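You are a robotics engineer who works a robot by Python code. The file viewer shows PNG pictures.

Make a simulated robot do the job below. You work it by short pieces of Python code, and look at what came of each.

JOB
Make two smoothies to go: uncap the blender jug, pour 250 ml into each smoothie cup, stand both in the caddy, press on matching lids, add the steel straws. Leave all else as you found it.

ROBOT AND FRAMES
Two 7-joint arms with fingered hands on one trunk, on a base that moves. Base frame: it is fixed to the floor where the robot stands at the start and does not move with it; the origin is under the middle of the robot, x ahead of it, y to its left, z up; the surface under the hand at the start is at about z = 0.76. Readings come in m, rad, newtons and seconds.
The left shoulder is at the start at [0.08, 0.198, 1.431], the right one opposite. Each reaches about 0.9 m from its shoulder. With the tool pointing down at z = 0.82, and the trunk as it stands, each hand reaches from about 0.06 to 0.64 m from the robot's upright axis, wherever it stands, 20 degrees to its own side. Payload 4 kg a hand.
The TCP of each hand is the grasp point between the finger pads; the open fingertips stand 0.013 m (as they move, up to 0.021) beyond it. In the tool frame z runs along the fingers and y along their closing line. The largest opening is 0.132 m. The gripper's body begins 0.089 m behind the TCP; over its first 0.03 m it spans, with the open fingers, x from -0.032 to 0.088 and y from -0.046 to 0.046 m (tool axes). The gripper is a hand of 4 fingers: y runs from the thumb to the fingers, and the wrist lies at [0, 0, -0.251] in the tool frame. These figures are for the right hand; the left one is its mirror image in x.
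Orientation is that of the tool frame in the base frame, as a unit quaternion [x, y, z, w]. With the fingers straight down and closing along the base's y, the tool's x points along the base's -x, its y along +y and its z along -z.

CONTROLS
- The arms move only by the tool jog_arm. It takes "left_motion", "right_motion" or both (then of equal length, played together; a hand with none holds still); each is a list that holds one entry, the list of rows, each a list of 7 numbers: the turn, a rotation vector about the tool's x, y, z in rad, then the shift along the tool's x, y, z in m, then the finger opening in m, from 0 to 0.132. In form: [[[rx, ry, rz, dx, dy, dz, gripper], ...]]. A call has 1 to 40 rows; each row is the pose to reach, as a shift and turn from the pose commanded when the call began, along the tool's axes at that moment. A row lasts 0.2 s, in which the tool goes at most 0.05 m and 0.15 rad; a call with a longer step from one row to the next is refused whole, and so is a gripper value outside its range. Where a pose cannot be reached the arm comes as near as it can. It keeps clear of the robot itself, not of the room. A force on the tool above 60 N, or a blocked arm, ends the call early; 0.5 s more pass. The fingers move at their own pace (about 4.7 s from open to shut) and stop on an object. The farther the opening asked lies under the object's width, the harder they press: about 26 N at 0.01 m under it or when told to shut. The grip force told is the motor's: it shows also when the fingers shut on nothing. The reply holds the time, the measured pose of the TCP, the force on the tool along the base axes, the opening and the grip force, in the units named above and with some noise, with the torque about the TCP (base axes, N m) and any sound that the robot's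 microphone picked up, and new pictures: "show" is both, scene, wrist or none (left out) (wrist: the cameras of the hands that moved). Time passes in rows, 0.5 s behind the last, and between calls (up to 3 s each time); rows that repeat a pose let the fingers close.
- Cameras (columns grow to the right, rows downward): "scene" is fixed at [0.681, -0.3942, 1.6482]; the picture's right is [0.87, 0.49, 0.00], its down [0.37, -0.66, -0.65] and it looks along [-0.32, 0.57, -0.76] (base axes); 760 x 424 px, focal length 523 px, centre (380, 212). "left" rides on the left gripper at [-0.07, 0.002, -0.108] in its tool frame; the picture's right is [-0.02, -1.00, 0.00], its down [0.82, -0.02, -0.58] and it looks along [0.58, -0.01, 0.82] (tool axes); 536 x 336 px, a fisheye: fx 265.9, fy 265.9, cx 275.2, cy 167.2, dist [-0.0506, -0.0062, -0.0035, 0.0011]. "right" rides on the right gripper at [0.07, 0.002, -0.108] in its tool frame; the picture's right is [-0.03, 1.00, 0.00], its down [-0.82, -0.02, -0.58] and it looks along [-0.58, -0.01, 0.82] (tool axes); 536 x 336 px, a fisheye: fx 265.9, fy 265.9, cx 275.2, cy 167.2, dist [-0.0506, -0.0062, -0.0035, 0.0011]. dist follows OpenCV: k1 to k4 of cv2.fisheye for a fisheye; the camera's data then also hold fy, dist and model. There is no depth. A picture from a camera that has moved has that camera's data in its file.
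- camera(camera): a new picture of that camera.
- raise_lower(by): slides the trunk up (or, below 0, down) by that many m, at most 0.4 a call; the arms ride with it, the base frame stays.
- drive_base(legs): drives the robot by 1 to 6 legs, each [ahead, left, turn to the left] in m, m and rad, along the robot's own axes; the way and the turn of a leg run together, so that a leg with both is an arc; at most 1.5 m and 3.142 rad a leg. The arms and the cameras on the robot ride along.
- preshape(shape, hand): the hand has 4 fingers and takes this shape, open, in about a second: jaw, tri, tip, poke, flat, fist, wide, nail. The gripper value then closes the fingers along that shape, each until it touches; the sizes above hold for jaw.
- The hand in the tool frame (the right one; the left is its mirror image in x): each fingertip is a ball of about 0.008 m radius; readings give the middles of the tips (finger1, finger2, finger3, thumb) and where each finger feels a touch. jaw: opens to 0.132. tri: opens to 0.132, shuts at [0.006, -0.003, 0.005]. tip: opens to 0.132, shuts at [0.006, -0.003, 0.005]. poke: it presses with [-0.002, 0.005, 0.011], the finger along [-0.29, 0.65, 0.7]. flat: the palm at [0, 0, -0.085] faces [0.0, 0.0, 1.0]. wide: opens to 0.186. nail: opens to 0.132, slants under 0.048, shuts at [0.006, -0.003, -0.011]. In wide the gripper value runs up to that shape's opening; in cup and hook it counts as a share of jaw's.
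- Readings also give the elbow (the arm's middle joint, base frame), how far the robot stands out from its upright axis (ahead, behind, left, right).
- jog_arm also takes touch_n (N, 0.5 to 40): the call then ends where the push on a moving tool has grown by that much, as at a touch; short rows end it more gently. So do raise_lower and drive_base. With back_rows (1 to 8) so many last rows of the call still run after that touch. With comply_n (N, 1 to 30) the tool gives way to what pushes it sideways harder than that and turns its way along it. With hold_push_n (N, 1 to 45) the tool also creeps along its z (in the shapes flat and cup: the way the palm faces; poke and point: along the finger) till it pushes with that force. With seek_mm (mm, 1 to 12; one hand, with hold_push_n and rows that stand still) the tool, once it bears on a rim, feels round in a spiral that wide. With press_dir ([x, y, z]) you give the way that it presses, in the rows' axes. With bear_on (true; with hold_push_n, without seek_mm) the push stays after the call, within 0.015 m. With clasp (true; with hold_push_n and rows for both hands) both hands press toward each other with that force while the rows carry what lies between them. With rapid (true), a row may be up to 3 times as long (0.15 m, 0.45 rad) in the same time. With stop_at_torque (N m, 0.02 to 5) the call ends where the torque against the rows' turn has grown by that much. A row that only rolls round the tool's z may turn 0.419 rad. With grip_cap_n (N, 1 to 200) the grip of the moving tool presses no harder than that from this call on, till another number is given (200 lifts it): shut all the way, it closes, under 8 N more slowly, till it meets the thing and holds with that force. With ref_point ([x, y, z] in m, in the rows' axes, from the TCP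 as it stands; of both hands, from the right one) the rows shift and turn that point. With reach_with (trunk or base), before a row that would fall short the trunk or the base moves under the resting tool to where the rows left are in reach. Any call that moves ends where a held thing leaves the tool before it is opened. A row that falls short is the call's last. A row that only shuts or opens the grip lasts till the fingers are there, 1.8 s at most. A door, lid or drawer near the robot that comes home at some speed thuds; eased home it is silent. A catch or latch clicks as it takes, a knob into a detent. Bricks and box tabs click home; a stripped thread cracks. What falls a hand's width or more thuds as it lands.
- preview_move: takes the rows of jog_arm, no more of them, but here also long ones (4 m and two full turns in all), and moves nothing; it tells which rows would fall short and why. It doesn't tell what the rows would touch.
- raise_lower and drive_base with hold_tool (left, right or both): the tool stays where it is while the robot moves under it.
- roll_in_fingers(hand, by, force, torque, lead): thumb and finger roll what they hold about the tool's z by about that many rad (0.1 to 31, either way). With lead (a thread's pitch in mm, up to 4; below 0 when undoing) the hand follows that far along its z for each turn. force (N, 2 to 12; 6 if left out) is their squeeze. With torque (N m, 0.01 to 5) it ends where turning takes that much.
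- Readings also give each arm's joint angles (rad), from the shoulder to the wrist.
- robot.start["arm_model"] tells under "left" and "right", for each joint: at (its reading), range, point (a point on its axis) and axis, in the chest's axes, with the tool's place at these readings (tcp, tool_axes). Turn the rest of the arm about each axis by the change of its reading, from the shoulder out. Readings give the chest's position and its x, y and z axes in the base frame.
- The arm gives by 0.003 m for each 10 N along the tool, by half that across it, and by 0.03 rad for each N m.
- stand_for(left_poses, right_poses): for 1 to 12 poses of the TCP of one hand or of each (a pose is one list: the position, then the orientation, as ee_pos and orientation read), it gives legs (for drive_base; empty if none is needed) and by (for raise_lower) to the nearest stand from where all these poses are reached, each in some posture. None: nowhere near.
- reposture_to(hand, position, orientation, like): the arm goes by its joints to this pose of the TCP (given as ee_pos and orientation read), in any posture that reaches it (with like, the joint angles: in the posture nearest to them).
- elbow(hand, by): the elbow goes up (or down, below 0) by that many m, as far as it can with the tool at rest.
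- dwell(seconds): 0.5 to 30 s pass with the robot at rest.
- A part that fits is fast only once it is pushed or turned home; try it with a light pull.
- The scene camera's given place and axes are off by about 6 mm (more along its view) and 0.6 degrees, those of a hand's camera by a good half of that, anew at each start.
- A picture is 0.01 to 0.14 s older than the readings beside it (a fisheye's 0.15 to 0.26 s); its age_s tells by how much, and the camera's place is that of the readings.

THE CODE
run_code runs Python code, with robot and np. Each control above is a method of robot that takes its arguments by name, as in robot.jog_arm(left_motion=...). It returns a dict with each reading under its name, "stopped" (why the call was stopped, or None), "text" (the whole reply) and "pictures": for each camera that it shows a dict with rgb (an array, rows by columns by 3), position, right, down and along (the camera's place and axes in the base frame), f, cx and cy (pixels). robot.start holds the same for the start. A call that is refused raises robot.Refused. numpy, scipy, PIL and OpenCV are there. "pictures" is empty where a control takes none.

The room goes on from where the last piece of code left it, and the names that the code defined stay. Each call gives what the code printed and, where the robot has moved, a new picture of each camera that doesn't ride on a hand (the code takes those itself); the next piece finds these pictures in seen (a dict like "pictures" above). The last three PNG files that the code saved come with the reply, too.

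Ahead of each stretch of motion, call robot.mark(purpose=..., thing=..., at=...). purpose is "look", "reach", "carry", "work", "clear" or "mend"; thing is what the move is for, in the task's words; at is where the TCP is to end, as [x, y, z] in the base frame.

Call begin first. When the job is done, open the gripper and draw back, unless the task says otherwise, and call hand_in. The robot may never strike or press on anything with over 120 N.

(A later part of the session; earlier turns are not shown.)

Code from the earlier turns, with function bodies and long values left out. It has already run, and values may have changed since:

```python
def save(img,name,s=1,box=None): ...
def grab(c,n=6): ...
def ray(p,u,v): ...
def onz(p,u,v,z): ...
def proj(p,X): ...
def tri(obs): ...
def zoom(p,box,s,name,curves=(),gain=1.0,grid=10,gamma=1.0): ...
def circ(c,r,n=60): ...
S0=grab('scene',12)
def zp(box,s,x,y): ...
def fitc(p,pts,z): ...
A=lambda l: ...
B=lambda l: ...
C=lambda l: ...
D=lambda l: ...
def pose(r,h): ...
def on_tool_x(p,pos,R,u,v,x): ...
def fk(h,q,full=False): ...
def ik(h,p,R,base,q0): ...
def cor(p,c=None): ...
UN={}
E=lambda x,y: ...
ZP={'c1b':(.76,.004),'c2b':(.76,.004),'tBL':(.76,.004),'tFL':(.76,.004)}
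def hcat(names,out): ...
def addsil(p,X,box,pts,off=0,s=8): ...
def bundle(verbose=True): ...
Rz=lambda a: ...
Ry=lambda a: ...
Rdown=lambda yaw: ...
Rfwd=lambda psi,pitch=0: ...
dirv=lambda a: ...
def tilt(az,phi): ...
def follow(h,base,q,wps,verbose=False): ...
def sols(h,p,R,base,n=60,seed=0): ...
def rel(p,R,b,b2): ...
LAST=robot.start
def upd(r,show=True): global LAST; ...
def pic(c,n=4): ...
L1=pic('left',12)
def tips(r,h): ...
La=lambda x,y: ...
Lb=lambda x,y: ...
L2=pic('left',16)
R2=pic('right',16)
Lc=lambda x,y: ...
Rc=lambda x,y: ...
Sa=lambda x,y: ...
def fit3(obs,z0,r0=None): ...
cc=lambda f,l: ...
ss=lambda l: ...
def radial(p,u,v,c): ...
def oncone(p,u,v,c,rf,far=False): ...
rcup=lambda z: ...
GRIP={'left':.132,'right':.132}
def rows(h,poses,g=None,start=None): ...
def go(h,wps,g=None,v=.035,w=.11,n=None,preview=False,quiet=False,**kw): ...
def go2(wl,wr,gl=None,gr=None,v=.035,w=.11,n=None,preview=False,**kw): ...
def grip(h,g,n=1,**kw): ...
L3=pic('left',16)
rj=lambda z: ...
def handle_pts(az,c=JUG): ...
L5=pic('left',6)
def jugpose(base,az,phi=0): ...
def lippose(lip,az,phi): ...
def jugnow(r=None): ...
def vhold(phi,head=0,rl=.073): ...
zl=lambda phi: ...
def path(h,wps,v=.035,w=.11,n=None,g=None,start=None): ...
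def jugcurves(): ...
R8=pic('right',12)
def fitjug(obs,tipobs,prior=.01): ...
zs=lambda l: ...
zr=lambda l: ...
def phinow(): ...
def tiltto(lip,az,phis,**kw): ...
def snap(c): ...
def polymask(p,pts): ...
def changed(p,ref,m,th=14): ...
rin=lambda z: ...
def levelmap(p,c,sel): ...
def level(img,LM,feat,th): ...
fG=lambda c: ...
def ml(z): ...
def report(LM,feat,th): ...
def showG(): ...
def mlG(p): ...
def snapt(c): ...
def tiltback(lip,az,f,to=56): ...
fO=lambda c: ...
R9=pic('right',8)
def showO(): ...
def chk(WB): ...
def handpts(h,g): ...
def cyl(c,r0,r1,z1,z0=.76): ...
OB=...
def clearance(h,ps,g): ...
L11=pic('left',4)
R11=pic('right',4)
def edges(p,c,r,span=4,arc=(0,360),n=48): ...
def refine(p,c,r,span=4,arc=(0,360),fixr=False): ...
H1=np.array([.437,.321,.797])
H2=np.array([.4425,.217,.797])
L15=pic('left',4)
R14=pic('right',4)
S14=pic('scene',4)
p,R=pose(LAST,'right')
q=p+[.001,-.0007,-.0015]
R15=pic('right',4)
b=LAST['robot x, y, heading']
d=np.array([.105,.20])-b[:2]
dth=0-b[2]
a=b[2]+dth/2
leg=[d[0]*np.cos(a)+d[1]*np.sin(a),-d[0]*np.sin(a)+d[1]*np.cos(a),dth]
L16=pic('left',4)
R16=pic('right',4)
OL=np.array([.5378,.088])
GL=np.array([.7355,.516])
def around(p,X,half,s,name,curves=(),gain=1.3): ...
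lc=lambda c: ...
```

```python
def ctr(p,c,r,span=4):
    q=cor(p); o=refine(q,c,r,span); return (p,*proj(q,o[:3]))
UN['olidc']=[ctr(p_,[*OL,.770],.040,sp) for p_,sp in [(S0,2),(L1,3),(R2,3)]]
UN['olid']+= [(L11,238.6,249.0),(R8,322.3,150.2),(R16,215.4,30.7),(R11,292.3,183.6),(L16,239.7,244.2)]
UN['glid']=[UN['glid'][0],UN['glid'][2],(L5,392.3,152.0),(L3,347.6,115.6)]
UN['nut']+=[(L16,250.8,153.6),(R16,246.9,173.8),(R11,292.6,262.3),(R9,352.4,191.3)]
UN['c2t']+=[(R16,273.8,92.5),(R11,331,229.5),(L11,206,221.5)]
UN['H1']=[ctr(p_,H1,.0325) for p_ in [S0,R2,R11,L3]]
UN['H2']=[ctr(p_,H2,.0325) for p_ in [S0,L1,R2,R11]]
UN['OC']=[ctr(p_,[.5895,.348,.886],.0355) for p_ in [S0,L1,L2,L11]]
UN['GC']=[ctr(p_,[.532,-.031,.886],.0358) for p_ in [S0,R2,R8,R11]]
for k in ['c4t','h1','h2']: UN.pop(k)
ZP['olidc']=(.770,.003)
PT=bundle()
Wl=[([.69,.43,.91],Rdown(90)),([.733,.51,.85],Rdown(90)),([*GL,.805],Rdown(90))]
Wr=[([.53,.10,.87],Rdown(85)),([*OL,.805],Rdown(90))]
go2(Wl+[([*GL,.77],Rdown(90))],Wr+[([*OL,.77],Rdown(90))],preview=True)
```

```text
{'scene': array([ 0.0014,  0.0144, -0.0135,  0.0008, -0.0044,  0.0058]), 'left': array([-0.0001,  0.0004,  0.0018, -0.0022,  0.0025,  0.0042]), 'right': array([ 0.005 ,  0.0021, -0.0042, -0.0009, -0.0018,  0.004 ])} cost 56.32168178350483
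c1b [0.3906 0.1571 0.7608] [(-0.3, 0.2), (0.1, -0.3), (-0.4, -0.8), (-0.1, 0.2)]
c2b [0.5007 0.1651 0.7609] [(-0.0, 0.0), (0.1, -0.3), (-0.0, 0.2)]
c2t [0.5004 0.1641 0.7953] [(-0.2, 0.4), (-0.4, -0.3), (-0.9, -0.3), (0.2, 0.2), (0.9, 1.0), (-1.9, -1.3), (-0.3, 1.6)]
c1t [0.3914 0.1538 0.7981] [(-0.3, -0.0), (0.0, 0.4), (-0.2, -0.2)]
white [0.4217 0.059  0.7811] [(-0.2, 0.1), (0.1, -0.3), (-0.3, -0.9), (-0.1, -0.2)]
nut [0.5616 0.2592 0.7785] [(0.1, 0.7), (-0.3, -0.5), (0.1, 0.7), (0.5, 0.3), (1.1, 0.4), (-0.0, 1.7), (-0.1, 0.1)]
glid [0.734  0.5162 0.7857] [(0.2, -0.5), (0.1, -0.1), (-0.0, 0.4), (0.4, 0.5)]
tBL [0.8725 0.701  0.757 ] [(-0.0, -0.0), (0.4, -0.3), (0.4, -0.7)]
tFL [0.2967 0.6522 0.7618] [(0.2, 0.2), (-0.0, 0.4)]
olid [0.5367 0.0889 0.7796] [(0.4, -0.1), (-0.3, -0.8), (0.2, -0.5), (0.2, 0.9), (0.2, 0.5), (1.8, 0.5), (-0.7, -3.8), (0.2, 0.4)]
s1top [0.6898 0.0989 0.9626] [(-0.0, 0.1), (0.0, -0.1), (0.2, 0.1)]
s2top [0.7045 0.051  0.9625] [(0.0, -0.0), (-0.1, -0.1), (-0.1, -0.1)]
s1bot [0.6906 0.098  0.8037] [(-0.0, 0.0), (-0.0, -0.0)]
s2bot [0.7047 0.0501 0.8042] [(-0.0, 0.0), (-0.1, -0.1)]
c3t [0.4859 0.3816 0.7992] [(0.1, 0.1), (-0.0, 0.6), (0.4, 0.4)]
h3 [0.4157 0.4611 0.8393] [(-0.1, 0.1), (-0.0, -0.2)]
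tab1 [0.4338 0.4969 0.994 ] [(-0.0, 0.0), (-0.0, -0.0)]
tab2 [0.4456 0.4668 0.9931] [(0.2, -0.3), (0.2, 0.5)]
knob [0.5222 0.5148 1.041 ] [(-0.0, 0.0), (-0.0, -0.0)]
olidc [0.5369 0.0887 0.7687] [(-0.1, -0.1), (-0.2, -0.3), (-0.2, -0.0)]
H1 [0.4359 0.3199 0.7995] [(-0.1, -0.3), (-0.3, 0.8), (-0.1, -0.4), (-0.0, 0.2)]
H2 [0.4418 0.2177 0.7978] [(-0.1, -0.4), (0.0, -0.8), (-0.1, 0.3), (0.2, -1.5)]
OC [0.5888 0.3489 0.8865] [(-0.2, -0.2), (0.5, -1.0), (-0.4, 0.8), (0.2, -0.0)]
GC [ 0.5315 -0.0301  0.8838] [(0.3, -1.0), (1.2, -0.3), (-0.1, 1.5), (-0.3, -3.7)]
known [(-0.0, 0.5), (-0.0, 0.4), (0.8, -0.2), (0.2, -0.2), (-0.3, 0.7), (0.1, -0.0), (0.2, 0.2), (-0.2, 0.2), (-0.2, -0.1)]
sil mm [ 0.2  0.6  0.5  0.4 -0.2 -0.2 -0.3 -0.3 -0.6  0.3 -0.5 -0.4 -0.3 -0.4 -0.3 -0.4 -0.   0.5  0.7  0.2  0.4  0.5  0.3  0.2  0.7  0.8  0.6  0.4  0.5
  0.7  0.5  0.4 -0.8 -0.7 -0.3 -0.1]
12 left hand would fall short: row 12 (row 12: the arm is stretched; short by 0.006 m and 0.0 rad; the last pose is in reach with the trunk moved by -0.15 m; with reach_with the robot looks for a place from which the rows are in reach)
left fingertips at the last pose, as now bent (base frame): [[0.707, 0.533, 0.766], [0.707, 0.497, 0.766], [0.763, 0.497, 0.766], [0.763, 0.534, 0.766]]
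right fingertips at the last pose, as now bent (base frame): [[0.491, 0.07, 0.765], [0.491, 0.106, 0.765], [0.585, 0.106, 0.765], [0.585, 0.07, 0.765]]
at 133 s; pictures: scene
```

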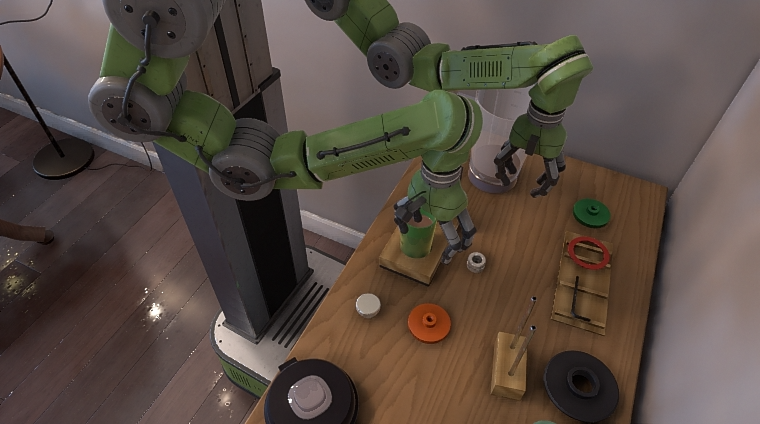

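```python
OB['oc']=cyl(H1,.029,.04,.90); OB['gc']=cyl(H2,.029,.04,.90)
OL=np.array([.537,.0885]); GL=np.array([.7345,.5165])
Wl=[([.69,.43,.92],Rdown(90)),([.731,.505,.87],Rdown(90)),([*GL,.832],Rdown(90))]
Wr=[([.53,.10,.885],Rdown(85)),([*OL,.828],Rdown(90))]
n=10
clearance('left',path('left',Wl,n=n),.09); clearance('right',path('right',Wr,n=n),.09)
b=LAST['robot x, y, heading']; q,e,J=ik('left',[*GL,.773],Rdown(90),(*b,1.328),LAST['left_joint angles']); print(e,J.round(3))
robot.mark(purpose='reach',thing='orange lid',at=[*OL,.774])
go2(Wl,Wr,gl=np.interp(np.arange(n),[0,7],[.046,.09]),gr=.09,n=n)
upd(robot.raise_lower(by=-.025))
L17=pic('left',4); R17=pic('right',4)
for z in [.768,.771,.774]: print(refine(cor(L17),[*GL,z],.04,7),refine(cor(R17),[*OL,z],.04,7))
lc=lambda c:[circ([*c,.770],.040,24),circ([*c,.781],.013,12)]
zoom(cor(L17),(130,0,420,260),3,'l.png',lc(GL),gain=1.6,grid=20); zoom(cor(R17),(130,0,420,260),3,'r.png',lc(OL),gain=1.3,grid=20); hcat(['l.png','r.png'],'a.png')
```

```text
left 10 {'jug': (0.061, 0), 'spout': (0.072, 1), 'oc': (0.067, 0)}
right 10 {'gc': (0.011, 1)}
0.00016855280722422728 [[0.19  0.402 1.428]
 [0.19  0.402 1.328]
 [0.305 0.426 1.208]
 [0.448 0.456 1.119]
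 [0.535 0.475 1.065]
 [0.734 0.517 1.024]
 [0.734 0.517 0.954]]
t 135.5 stopped None base [0.1083, 0.2043, 0.003] chest z 1.3527 {"left joints allow a turn about the tool's z of": [2.269, -3.665], "right joints allow a turn about the tool's z of": [3.665, -2.618]}
  left [0.7316, 0.5189, 0.8316] z [ 0.     0.003 -1.   ] F [0.4, -0.5, 0.3] T [0.0, -0.01, 0.02] w 0.0896 g 0.0 q [ 0.21  0.66  0.19  0.66  2.56  1.83 -0.79]
  right [0.5358, 0.0891, 0.8272] z [ 0.003 -0.    -1.   ] F [0.1, 0.2, -0.5] T [0.01, -0.01, 0.0] w 0.0842 g 0.1 q [-0.23 -0.35  0.8   1.3   2.38  2.17 -0.52]
t 136.7 stopped None base [0.1083, 0.2043, 0.003] chest z 1.3292 {}
  left [0.7323, 0.5188, 0.8071] z [ 0.     0.003 -1.   ] F [0.4, -0.5, -0.3] T [0.0, 0.02, 0.0] w 0.0896 g 0.1 q [ 0.21  0.66  0.18  0.67  2.56  1.83 -0.79]
  right [0.5362, 0.088, 0.8016] z [ 0.003 -0.    -1.   ] F [-0.2, 0.3, -0.4] T [0.01, 0.03, -0.02] w 0.0842 g 0.1 q [-0.23 -0.35  0.8   1.3   2.38  2.17 -0.52]
[ 0.7323  0.5169  0.768   0.0402  0.0001 48.    ] [ 0.5358  0.0917  0.768   0.0406  0.0001 48.    ]
[ 0.7322  0.5182  0.771   0.0394  0.0001 48.    ] [ 0.5357  0.0902  0.771   0.0397  0.0001 48.    ]
[ 0.7322  0.5196  0.774   0.0386  0.0001 48.    ] [ 0.5357  0.0887  0.774   0.0388  0.0001 48.    ]
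at 138 s; pictures: scene, a.png
```

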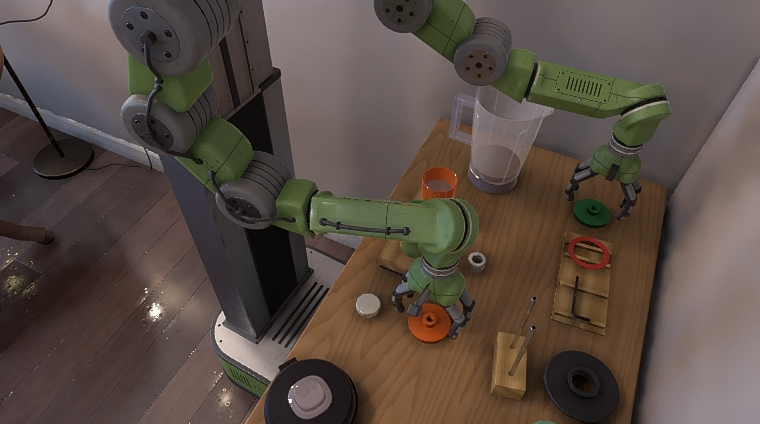

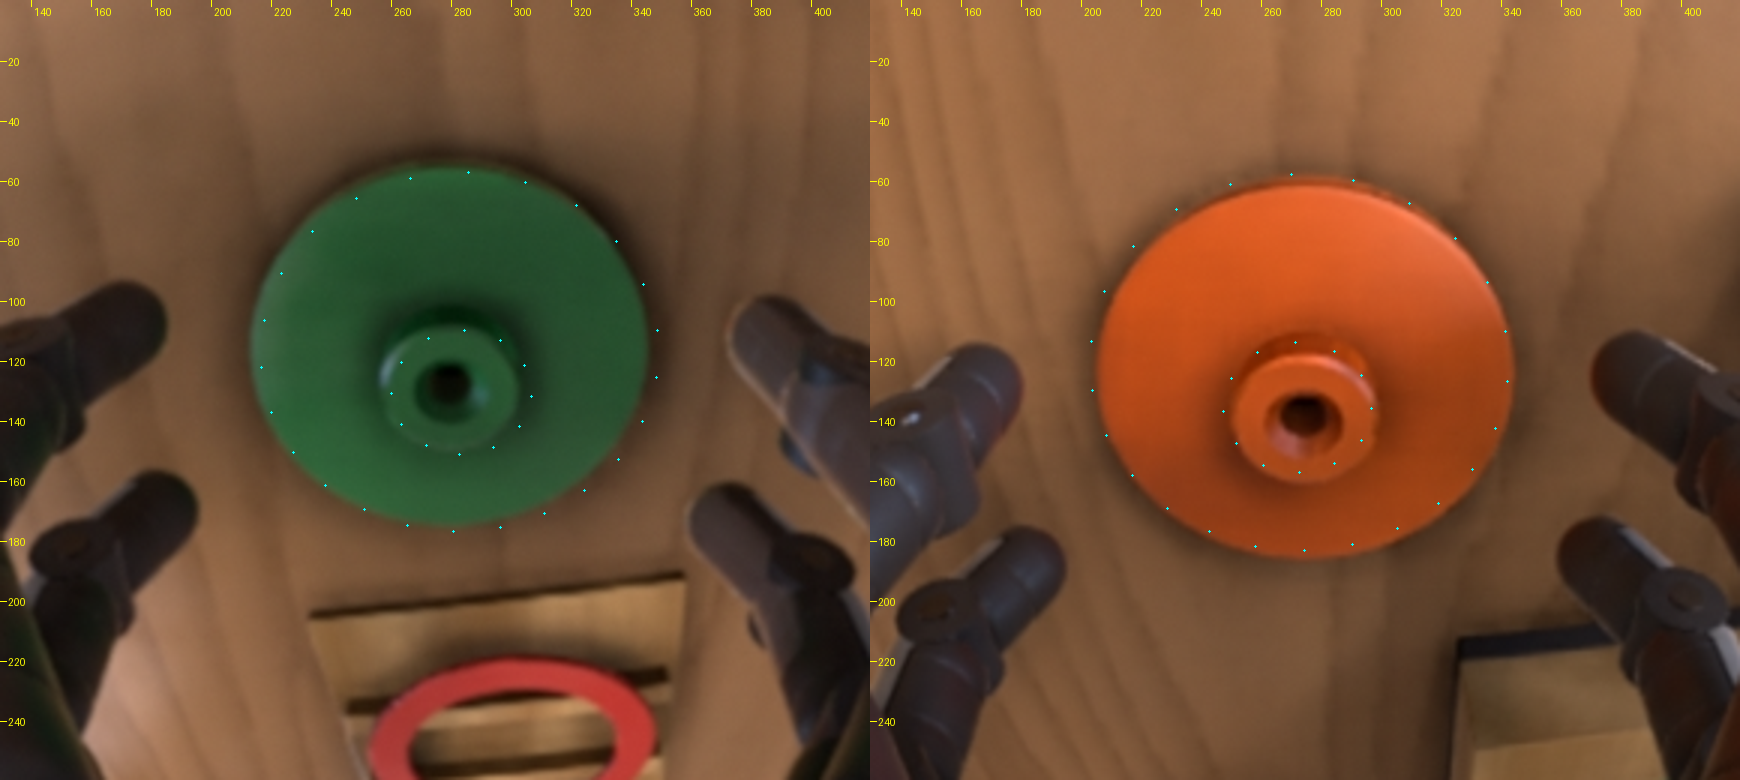

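```python
p,R=pose(LAST,'right')
go('right',[([.5357,.0888,.767],Rdown(90))],v=.004,g=.087,touch_n=3)
p,R=pose(LAST,'right')
if LAST['stopped']:
    GRIP['right']=.05
    upd(robot.jog_arm(right_motion=[[[0,0,0,0,0,-.0004,.08],[0,0,0,0,0,-.0004,.05]]],grip_cap_n=20))
    print(LAST['right_fingertips'])
R18=pic('right',4); S18=pic('scene',4)
zoom(cor(R18),(130,0,420,260),3,'r.png',gain=1.3,grid=20); zoom(cor(S18),(380,270,480,360),8,'s.png',gain=1.3); hcat(['r.png','s.png'],'a.png')
```

```text
t 142.9 stopped stopped in row 10 (right hand): the force on the tool changed by as much as was asked; the commanded pose now lies on the row's line, as far along as the tool got base [0.1083, 0.2043, 0.003] chest z 1.3292 {'right_touch': [[0.0184, 0.0552, 0.0137], None, None, None], "right joints allow a turn about the tool's z of": [3.491, -2.618], 'stopped in row 10 (right hand)': "the force on the tool changed by as much as was asked; the commanded pose now lies on the row's line, as far along as the tool got"}
  left [0.7327, 0.5187, 0.8068] z [-0.001  0.004 -1.   ] F [0.2, -0.1, 0.2] T [0.03, -0.01, 0.02] w 0.0896 g 0.0 q [ 0.21  0.66  0.18  0.66  2.56  1.83 -0.79]
  right [0.5363, 0.0898, 0.7743] z [ 0.001  0.001 -1.   ] F [-0.7, 0.2, 2.2] T [-0.02, 0.07, 0.0] w 0.088 g 0.2 q [-0.23 -0.31  0.72  1.27  2.44  2.06 -0.46]
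t 145.2 stopped None base [0.1083, 0.2043, 0.003] chest z 1.3292 {'right_touch': [[0.0154, 0.0353, 0.0067], [-0.0174, 0.0342, 0.007], [-0.0166, -0.036, 0.0056], [0.0165, -0.0371, 0.0071]], "right joints allow a turn about the tool's z of": [3.491, -2.618]}
  left [0.7325, 0.5188, 0.8069] z [ 0.     0.003 -1.   ] F [-0.1, 0.2, 0.4] T [0.01, 0.02, -0.01] w 0.0896 g 0.0 q [ 0.21  0.66  0.18  0.66  2.56  1.83 -0.79]
  right [0.5366, 0.0897, 0.7754] z [ 0.003 -0.    -1.   ] F [0.5, 0.0, 1.8] T [0.04, 0.01, -0.03] w 0.0638 g 20.3 q [-0.23 -0.31  0.72  1.28  2.44  2.06 -0.46]
[[0.0182, 0.0392, 0.0054], [-0.0186, 0.0374, 0.0045], [-0.0176, -0.0406, 0.0037], [0.0193, -0.0406, 0.0049]]
at 145 s; pictures: scene, a.png
```

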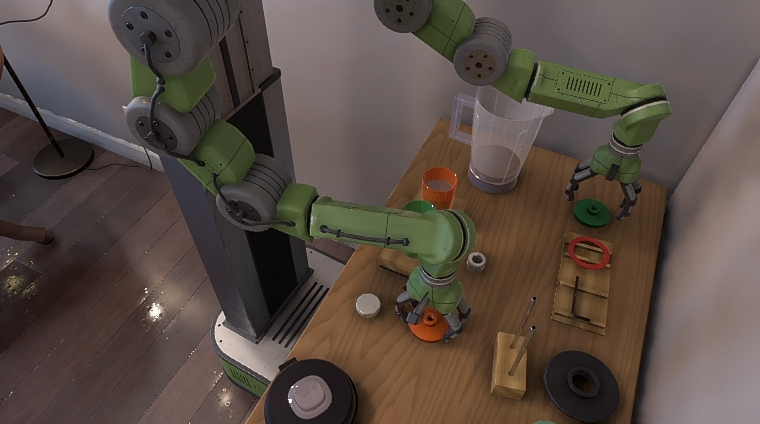

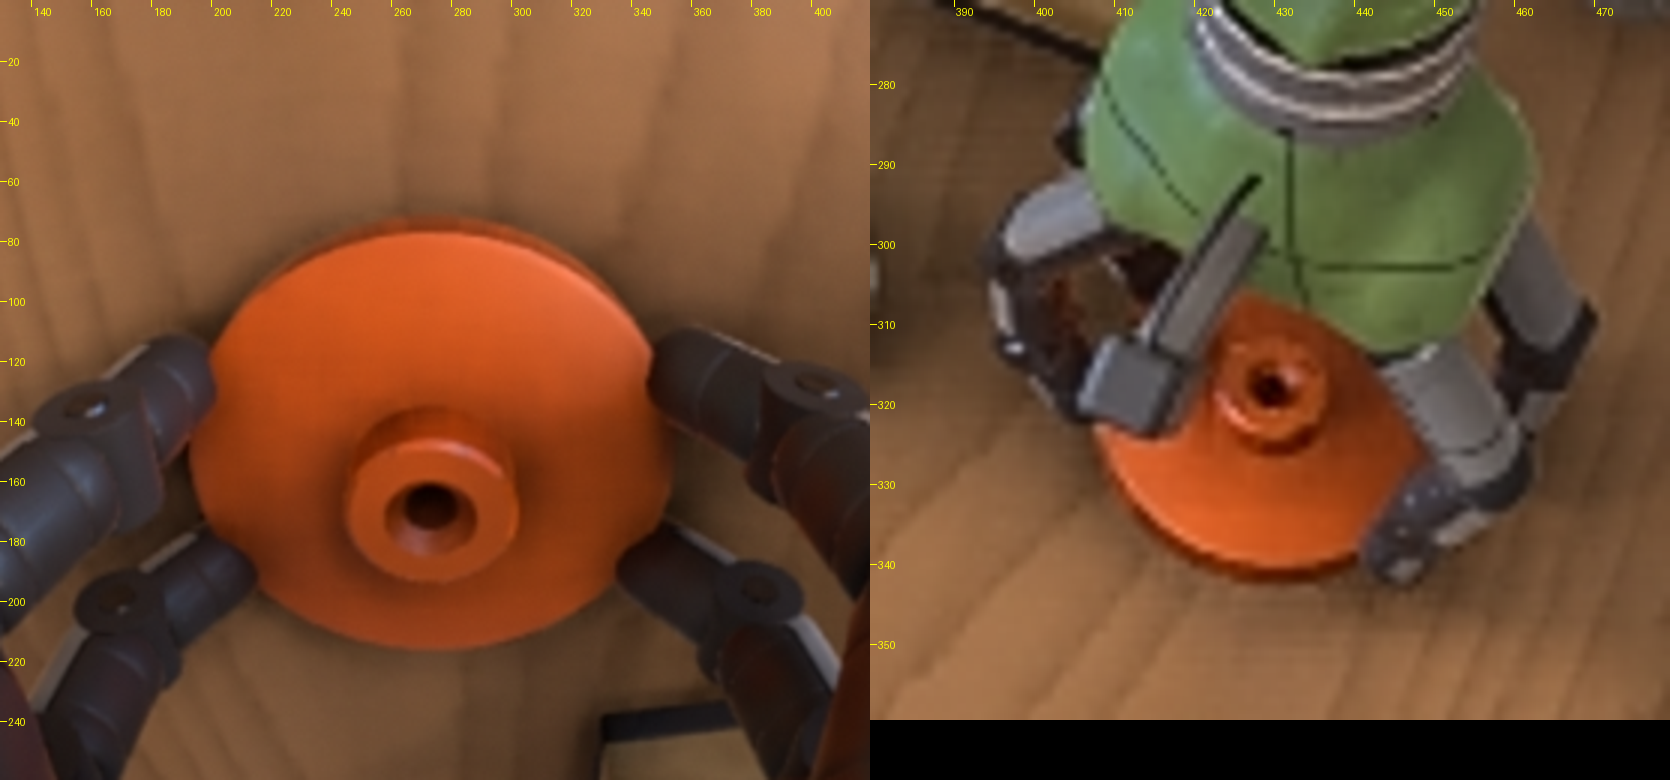

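```python
p,R=pose(LAST,'right')
oR=refine(cor(R18),[*p[:2],.769],.040,7); lidR=R.T@(oR[:3]-p); print('lid in tool',lidR.round(4),oR)
print('L15',refine(cor(L15),[.437,.3195,.896],.0355,6),'R15 o',refine(cor(R15),[.437,.322,.896],.0355,6),'R15 g',refine(cor(R15),[.441,.219,.896],.036,6))
C1=np.array([.4368,.3205])
Wr=[(p+[.002,.005,.05],Rdown(90)),([.55,.17,.915],Rdown(90)),([.51,.275,.95],Rdown(90)),([*C1,.95],Rdown(90))]
clearance('right',path('right',Wr,.028),.064)
r=go('right',Wr,preview=True)
if 'every row' in r['text']:
    robot.mark(purpose='carry',thing='orange lid',at=[*C1,.905])
    go('right',Wr,v=.028)
    R19=pic('right',6); S19=pic('scene',6); p,R=pose(LAST,'right')
    cv=[circ([*C1,.896],.0355,36),circ(p+R@lidR,.04,24)]
    zoom(cor(R19),(170,20,380,240),4,'r.png',cv,gain=1.3,grid=20); zoom(cor(S19),(395,120,495,230),8,'s.png',cv,gain=1.3); hcat(['r.png','s.png'],'a.png')
```

```text
lid in tool [-0.0041  0.0008  0.0064] [ 0.5358  0.0938  0.769   0.0411  0.0001 43.    ]
L15 [ 0.4359  0.3205  0.896   0.0331  0.0002 42.    ] R15 o [ 0.4361  0.3236  0.896   0.0343  0.0005 47.    ] R15 g [ 0.4393  0.2194  0.896   0.036   0.0002 48.    ]
right 16 {'oc': (0.029, 15), 'gc': (0.02, 7)}
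13 every row is in reach
right fingertips at the last pose, as now bent (base frame): [[0.397, 0.301, 0.945], [0.397, 0.337, 0.945], [0.475, 0.337, 0.945], [0.477, 0.3, 0.945]]
t 149.6 stopped None base [0.1083, 0.2043, 0.003] chest z 1.3306 {'right_touch': [[0.0162, 0.0356, 0.0055], [-0.0169, 0.0343, 0.0069], [-0.0158, -0.0362, 0.0064], [0.0171, -0.0368, 0.007]], "right joints allow a turn about the tool's z of": [2.618, -2.793]}
  left [0.7325, 0.5191, 0.8068] z [ 0.     0.003 -1.   ] F [-0.4, 0.1, -0.2] T [0.0, 0.01, 0.03] w 0.0896 g 0.0 q [ 0.21  0.7   0.1   0.72  2.56  1.84 -0.79]
  right [0.4348, 0.3192, 0.9508] z [-0.003  0.003 -1.   ] F [0.5, 0.5, -0.4] T [-0.02, 0.02, -0.02] w 0.0635 g 20.5 q [-0.9  -0.35  1.34  0.99  2.07  2.61 -0.18]
at 150 s; pictures: scene, a.png
```

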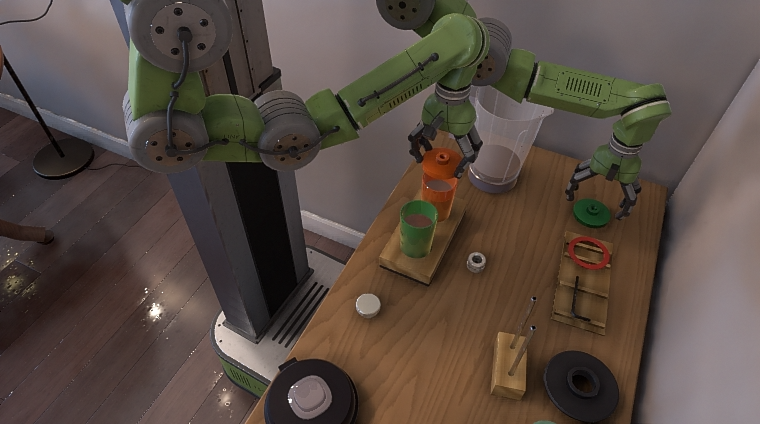

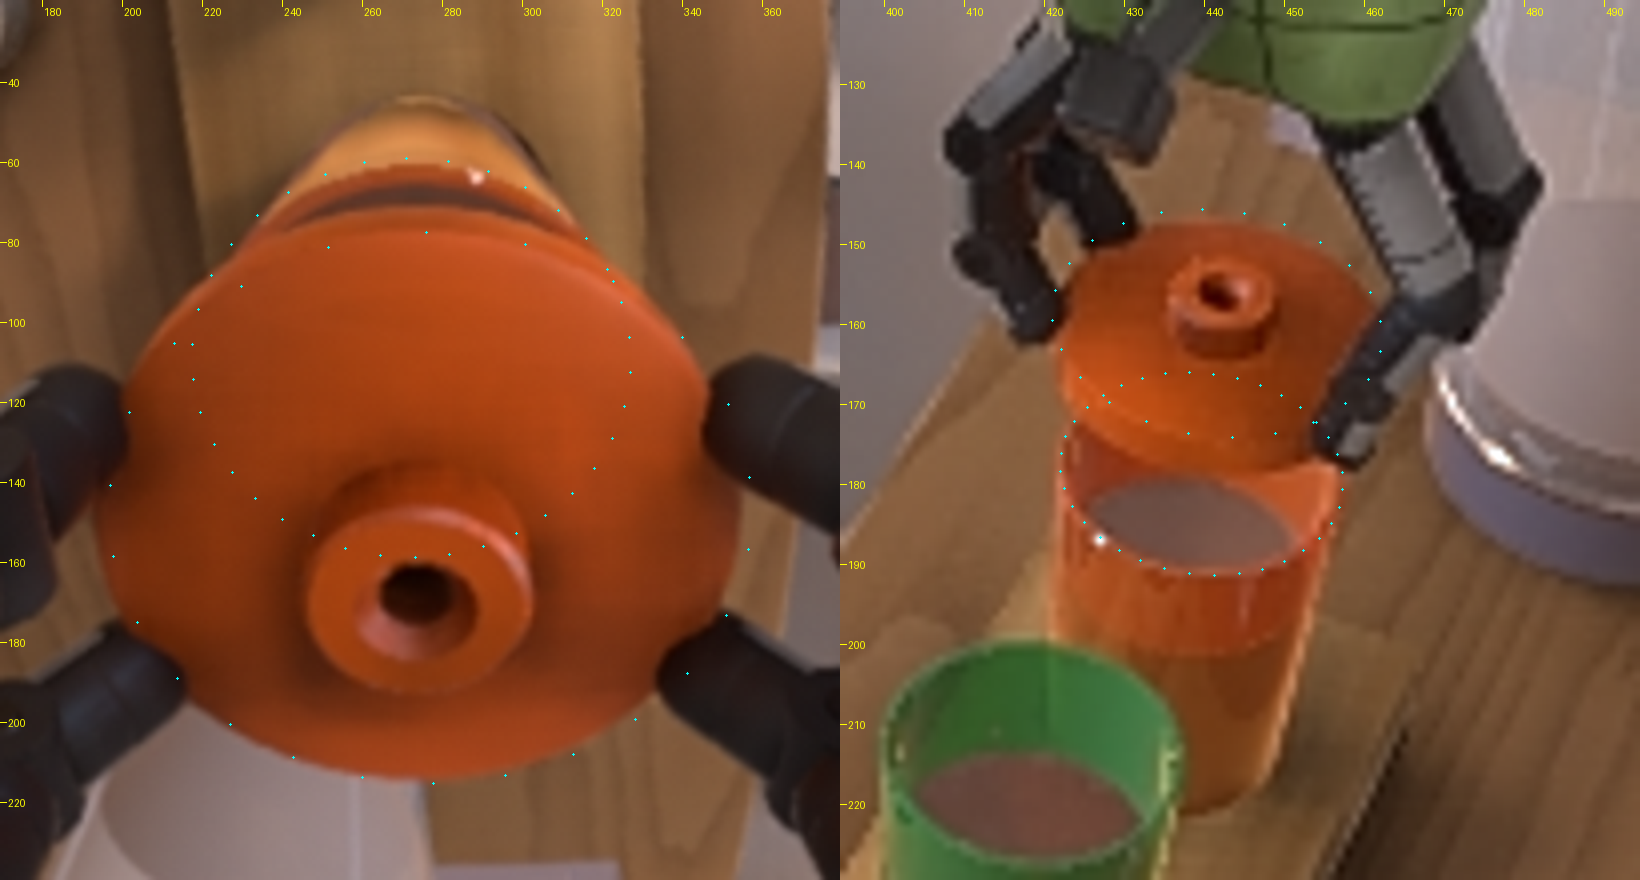

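```python
p,R=pose(LAST,'right')
go('right',[([.436,.3193,.925],Rdown(90)),([.436,.3193,.896],Rdown(90))],v=.005,touch_n=5)
R20=pic('right',4); S20=pic('scene',6); p,R=pose(LAST,'right')
cv=[circ([*C1,.899],.04,24)]
zoom(cor(R20),(170,20,380,240),4,'r.png',gain=1.3,grid=20); zoom(cor(S20),(395,120,495,230),8,'s.png',cv,gain=1.3); hcat(['r.png','s.png'],'a.png')
```

```text
t 152.3 stopped stopped in row 11 (right hand): the force on the tool changed by as much as was asked; the commanded pose now lies on the row's line, as far along as the tool got base [0.1083, 0.2043, 0.003] chest z 1.3326 {'right_touch': [[0.0154, 0.035, 0.007], [-0.0163, 0.0345, 0.0082], [-0.0154, -0.0351, 0.0057], [0.017, -0.0367, 0.0066]], "right joints allow a turn about the tool's z of": [3.316, -3.142], 'stopped in row 11 (right hand)': "the force on the tool changed by as much as was asked; the commanded pose now lies on the row's line, as far along as the tool got"}
  left [0.7334, 0.5183, 0.806] z [-0.001  0.001 -1.   ] F [0.2, 0.5, 0.8] T [-0.01, -0.03, -0.02] w 0.0896 g 0.0 q [ 0.21  0.7   0.1   0.72  2.56  1.84 -0.79]
  right [0.4378, 0.3201, 0.9099] z [-0.003 -0.003 -1.   ] F [0.1, 0.0, 0.9] T [0.05, 0.04, 0.04] w 0.0638 g 20.2 q [-0.9  -0.31  1.18  1.06  2.17  2.49 -0.08]
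at 152 s; pictures: scene, a.png
```

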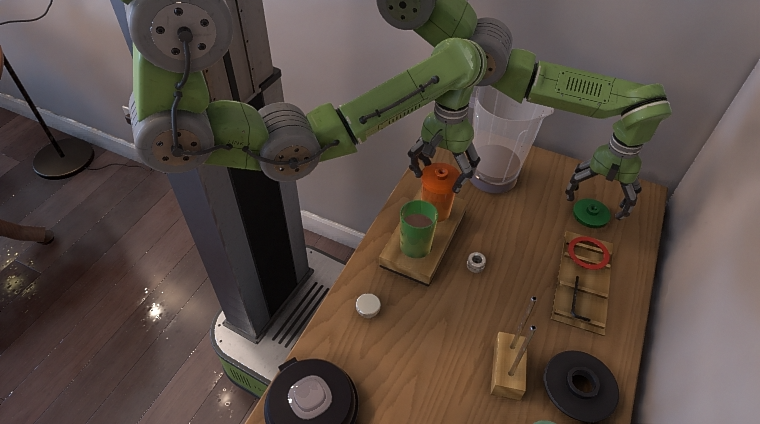

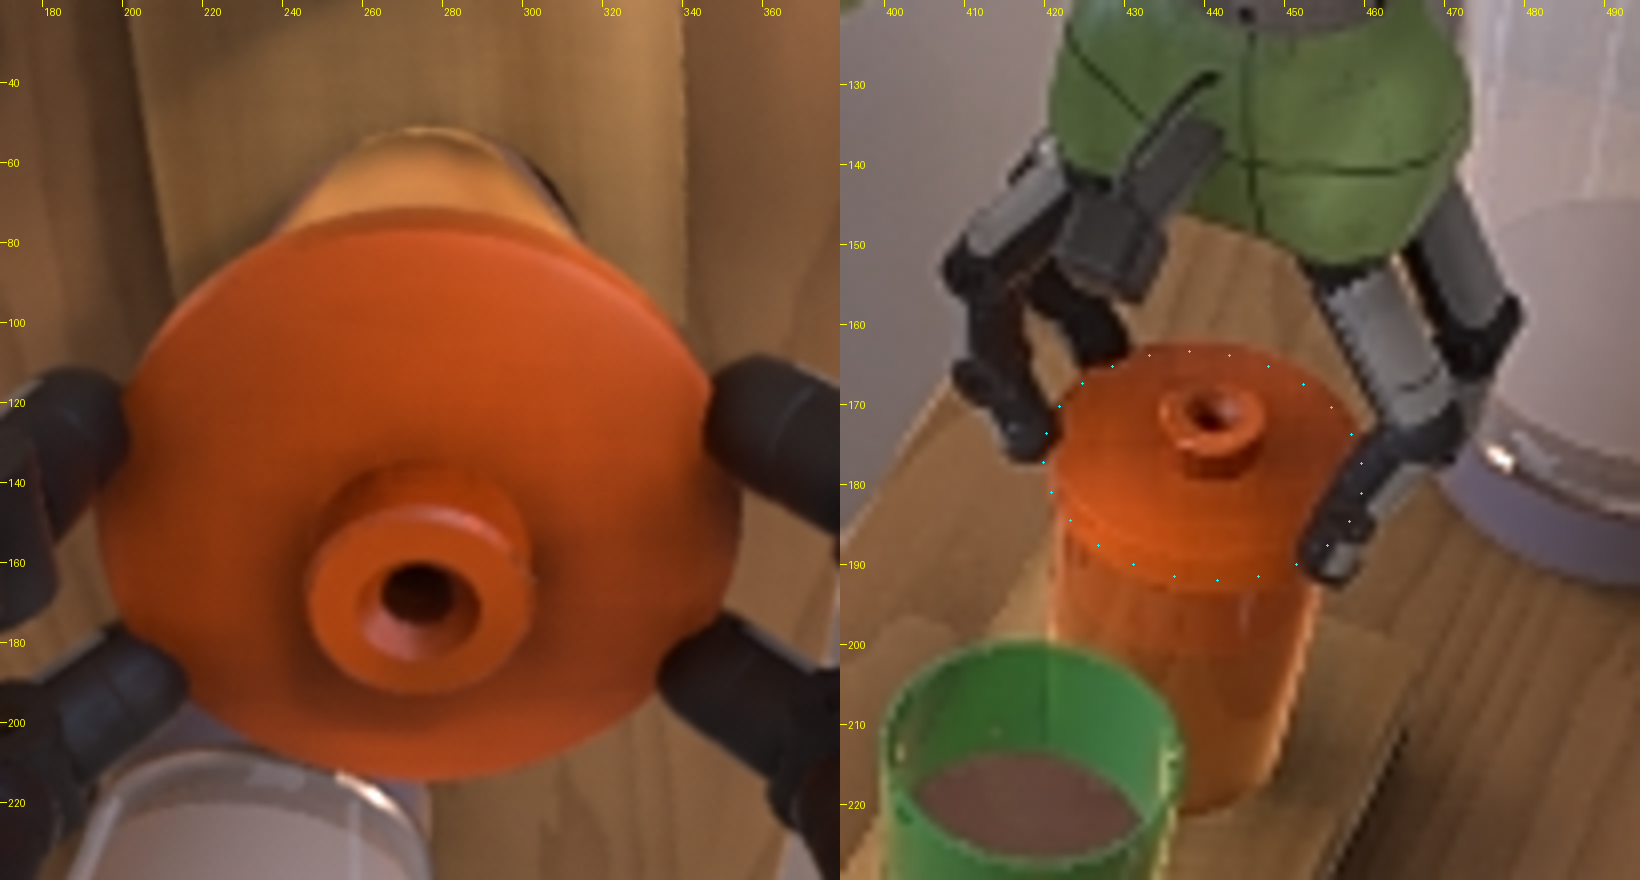

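```python
p,R=pose(LAST,'right')
robot.mark(purpose='work',thing='press on the orange lid',at=[*C1,.904])
q=p+[-.0015,-.0005,0]
upd(robot.jog_arm(right_motion=rows('right',[(q,R)]*10),hold_push_n=22,grip_cap_n=200))
R21=pic('right',4); S21=pic('scene',6); p,R=pose(LAST,'right'); print(LAST['right_fingertips'])
zoom(cor(R21),(170,20,380,240),4,'r.png',gain=1.3,grid=20); zoom(cor(S21),(395,120,495,230),8,'s.png',cv,gain=1.3); hcat(['r.png','s.png'],'a.png')
```

```text
t 154.6 stopped None base [0.1083, 0.2043, 0.003] chest z 1.3328 {'left_mean force': [0.12, -0.03, 0.23], 'right_mean force': [-1.25, -0.99, 18.04], 'right_touch': [[0.0158, 0.0349, 0.0066], [-0.0175, 0.0339, 0.006], [-0.0159, -0.0357, 0.0063], [0.0173, -0.0357, 0.0062]], "right joints allow a turn about the tool's z of": [3.316, -3.142], 'heard': 'snap'}
  left [0.7307, 0.5178, 0.8076] z [ 0.     0.003 -1.   ] F [-0.1, -0.1, 0.1] T [-0.01, 0.02, 0.0] w 0.0896 g 0.0 q [ 0.21  0.7   0.09  0.72  2.56  1.83 -0.79]
  right [0.4348, 0.3214, 0.9017] z [-0.001  0.01  -1.   ] F [-1.1, -1.9, 21.8] T [0.08, 0.19, -0.03] w 0.0628 g 25.7 q [-0.9  -0.3   1.13  1.08  2.2   2.45 -0.04]
[[0.0182, 0.0392, 0.0054], [-0.0182, 0.0372, 0.004], [-0.0178, -0.0383, 0.005], [0.0203, -0.0411, 0.005]]
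at 155 s; pictures: scene, a.png
```

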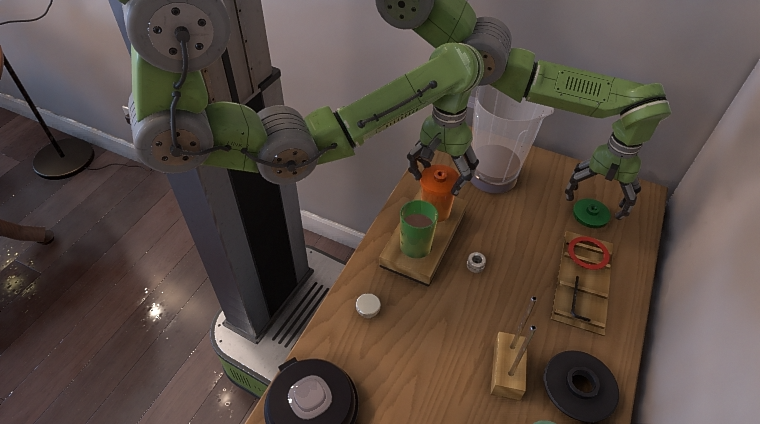

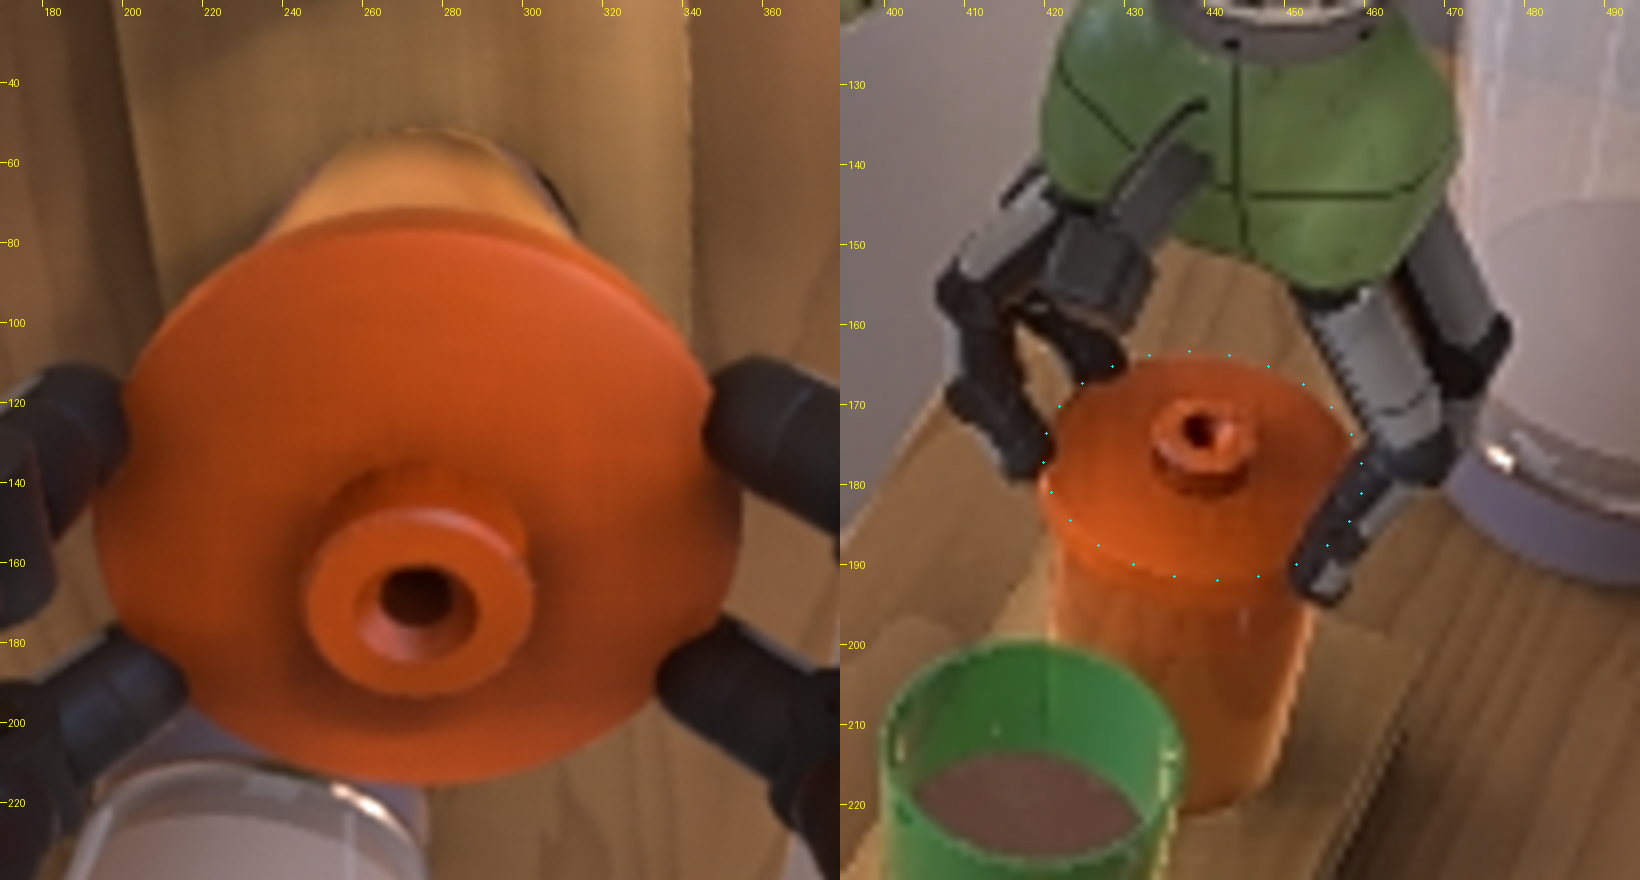

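```python
robot.mark(purpose='work',thing='check the orange lid with a light pull',at=[*C1,.908])
upd(robot.jog_arm(right_motion=[[[0,0,0,0,0,-z,.05] for z in [.004,.008,.011,.011,.011,.011]]]))
```

```text
t 155.9 stopped None base [0.1083, 0.2044, 0.003] chest z 1.3331 {'left_mean force': [-0.02, -0.24, -0.15], 'right_mean force': [-0.31, 2.56, 1.24], 'right_touch': [[0.0167, 0.0344, 0.0049], [-0.0171, 0.0341, 0.0064], [-0.0157, -0.0365, 0.0054], [0.0175, -0.0363, 0.0062]], "right joints allow a turn about the tool's z of": [3.316, -3.142]}
  left [0.7324, 0.5184, 0.8066] z [ 0.     0.003 -1.   ] F [0.8, 0.0, 0.0] T [-0.02, 0.02, -0.02] w 0.0896 g 0.2 q [ 0.21  0.7   0.1   0.72  2.56  1.84 -0.79]
  right [0.435, 0.3186, 0.9033] z [-0.004  0.004 -1.   ] F [-0.1, 3.6, 1.1] T [0.17, 0.02, 0.05] w 0.0629 g 26.5 q [-0.9  -0.31  1.15  1.08  2.19  2.47 -0.06]
at 156 s; pictures: scene
```

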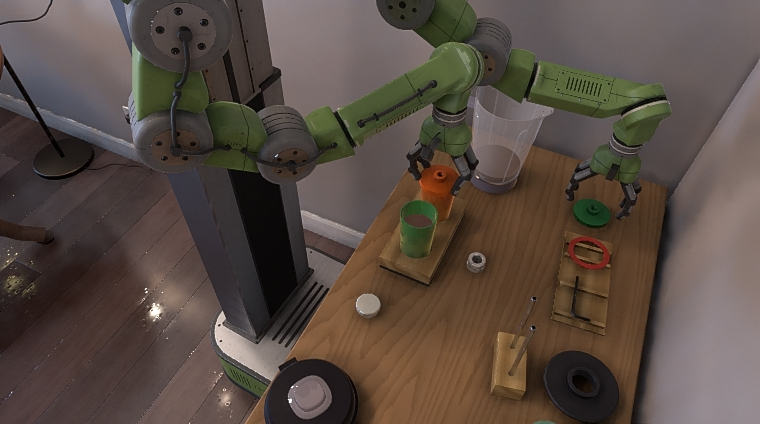

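```python
upd(robot.jog_arm(right_motion=[[[0,0,0,-.002,0,-z,.05] for z in [.003,.006,.006,.006,.006]]]))
```

```text
t 157.0 stopped None base [0.1083, 0.2043, 0.003] chest z 1.3331 {'left_mean force': [-0.07, 0.31, -0.12], 'right_mean force': [-0.25, 0.33, -3.75], 'right_touch': [[0.0162, 0.035, 0.0049], [-0.0161, 0.0331, 0.0061], [-0.0164, -0.0349, 0.0044], [0.0185, -0.036, 0.006]], "right joints allow a turn about the tool's z of": [3.316, -3.142]}
  left [0.7325, 0.5182, 0.8064] z [-0.001  0.001 -1.   ] F [0.2, 0.0, -0.2] T [-0.02, -0.02, 0.0] w 0.0896 g 0.1 q [ 0.21  0.7   0.1   0.72  2.56  1.84 -0.79]
  right [0.4346, 0.3195, 0.9078] z [-0.006 -0.003 -1.   ] F [0.0, -0.5, -3.6] T [0.03, 0.08, -0.04] w 0.0626 g 26.3 q [-0.9  -0.3   1.16  1.07  2.17  2.48 -0.07]
at 157 s; pictures: scene
```

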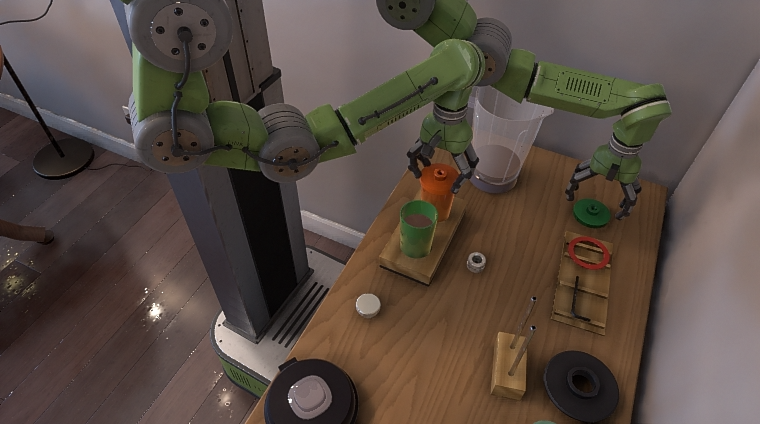

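```python
robot.mark(purpose='clear',thing='orange lid',at=[.69,.05,1.0])
GRIP['right']=.084
upd(robot.jog_arm(right_motion=[[[0,0,0,0,0,.003,.05],[0,0,0,0,0,.0055,.05],[0,0,0,0,0,.0055,.084]]]))
R22=pic('right',4)
p,R=pose(LAST,'right')
S1p=PT['s1top'];S2p=PT['s2top']
Wr=[(p+[0,0,.04],Rdown(90)),([.53,.22,.975],Rfwd(65,86)),([.685,.046,1.005],Rfwd(25,78))]
OB['oc']=cyl(H1,.029,.04,.897)
clearance('right',path('right',Wr)[2:],.084)
r=go('right',Wr,preview=True)
# later straw moves, as they will be with the trunk 0.097 higher
for psi1,psi2 in [(50,40),(70,70)]:
  go('right',Wr+[([.7,.05,.825],Rfwd(25,78)),([.62,.15,.985],Rfwd(35,78)),([.435,.32,.985],Rfwd(psi1,78)),([.44,.218,.985],Rfwd(psi2,78)),([.44,.218,.83],Rfwd(psi2,78))],v=.05,w=.15,preview=True)
if 'every row' in r['text']:
    go('right',Wr)
    robot.mark(purpose='reach',thing='green lid',at=[.7323,.5178,.774])
    go('left',[([.7323,.5178,.765],Rdown(90))],v=.004,touch_n=4)
    L18=pic('left',4); p,R=pose(LAST,'left')
    print(refine(cor(L18),[*p[:2],p[2]-.005],.04,7))
    zoom(cor(L18),(130,0,420,260),3,'l.png',gain=1.6,grid=20)
```

```text
t 158.8 stopped None base [0.1083, 0.2043, 0.003] chest z 1.3331 {"right joints allow a turn about the tool's z of": [3.316, -3.142]}
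  left [0.7324, 0.5182, 0.8064] z [ 0.     0.003 -1.   ] F [0.0, -0.1, 0.5] T [-0.04, -0.02, 0.01] w 0.0896 g 0.0 q [ 0.21  0.7   0.1   0.72  2.56  1.84 -0.79]
  right [0.4347, 0.3214, 0.9022] z [-0.001 -0.001 -1.   ] F [-0.4, -0.2, -0.1] T [-0.05, -0.01, 0.03] w 0.0846 g 0.0 q [-0.9  -0.3   1.14  1.07  2.18  2.47 -0.06]
right 13 {'oc': (0.038, 0), 'gc': (0.046, 2), 's1': (0.021, 8), 's2': (0.024, 10)}
15 every row is in reach
right fingertips at the last pose, as now bent (base frame): [[0.649, 0.085, 0.998], [0.681, 0.099, 1.005], [0.724, 0.007, 1.006], [0.691, -0.007, 0.998]]
29 every row is in reach
right fingertips at the last pose, as now bent (base frame): [[0.395, 0.246, 0.823], [0.422, 0.268, 0.83], [0.488, 0.19, 0.83], [0.459, 0.168, 0.822]]
29 every row is in reach
right fingertips at the last pose, as now bent (base frame): [[0.387, 0.219, 0.823], [0.399, 0.252, 0.83], [0.495, 0.217, 0.83], [0.482, 0.184, 0.822]]
t 162.4 stopped None base [0.1083, 0.2043, 0.003] chest z 1.3342 {"right joints allow a turn about the tool's z of": [2.967, -3.491]}
  left [0.7326, 0.5172, 0.8067] z [ 0.     0.003 -1.   ] F [-0.3, 0.4, -0.5] T [0.02, -0.03, -0.04] w 0.0896 g 0.1 q [ 0.21  0.7   0.08  0.74  2.56  1.84 -0.79]
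  right [0.6845, 0.0459, 1.0048] z [ 0.19   0.089 -0.978] F [0.8, 0.6, 0.0] T [-0.01, 0.0, 0.03] w 0.0848 g 0.1 q [-0.04  0.01  1.1   1.01  2.24  2.5   0.23]
t 165.3 stopped stopped in row 12 (left hand): the force on the tool changed by as much as was asked; the commanded pose now lies on the row's line, as far along as the tool got base [0.1083, 0.2043, 0.003] chest z 1.3341 {'left_touch': [[-0.0174, 0.0564, 0.0145], [0.0204, 0.0554, 0.0142], [0.0191, -0.0551, 0.0145], None], "left joints allow a turn about the tool's z of": [2.269, -3.665], 'stopped in row 12 (left hand)': "the force on the tool changed by as much as was asked; the commanded pose now lies on the row's line, as far along as the tool got"}
  left [0.7327, 0.5173, 0.7739] z [ 0.     0.003 -1.   ] F [0.7, -1.5, 2.2] T [-0.07, 0.01, -0.04] w 0.0901 g 0.0 q [ 0.21  0.8  -0.03  0.6   2.65  1.64 -0.71]
  right [0.684, 0.0454, 1.0049] z [ 0.188  0.089 -0.978] F [-0.8, 0.0, -0.5] T [0.01, -0.01, 0.03] w 0.0848 g 0.1 q [-0.04  0.01  1.1   1.01  2.24  2.5   0.22]
[ 0.7312  0.5149  0.7689  0.0399  0.0001 46.    ]
at 165 s; pictures: scene, l.png
```

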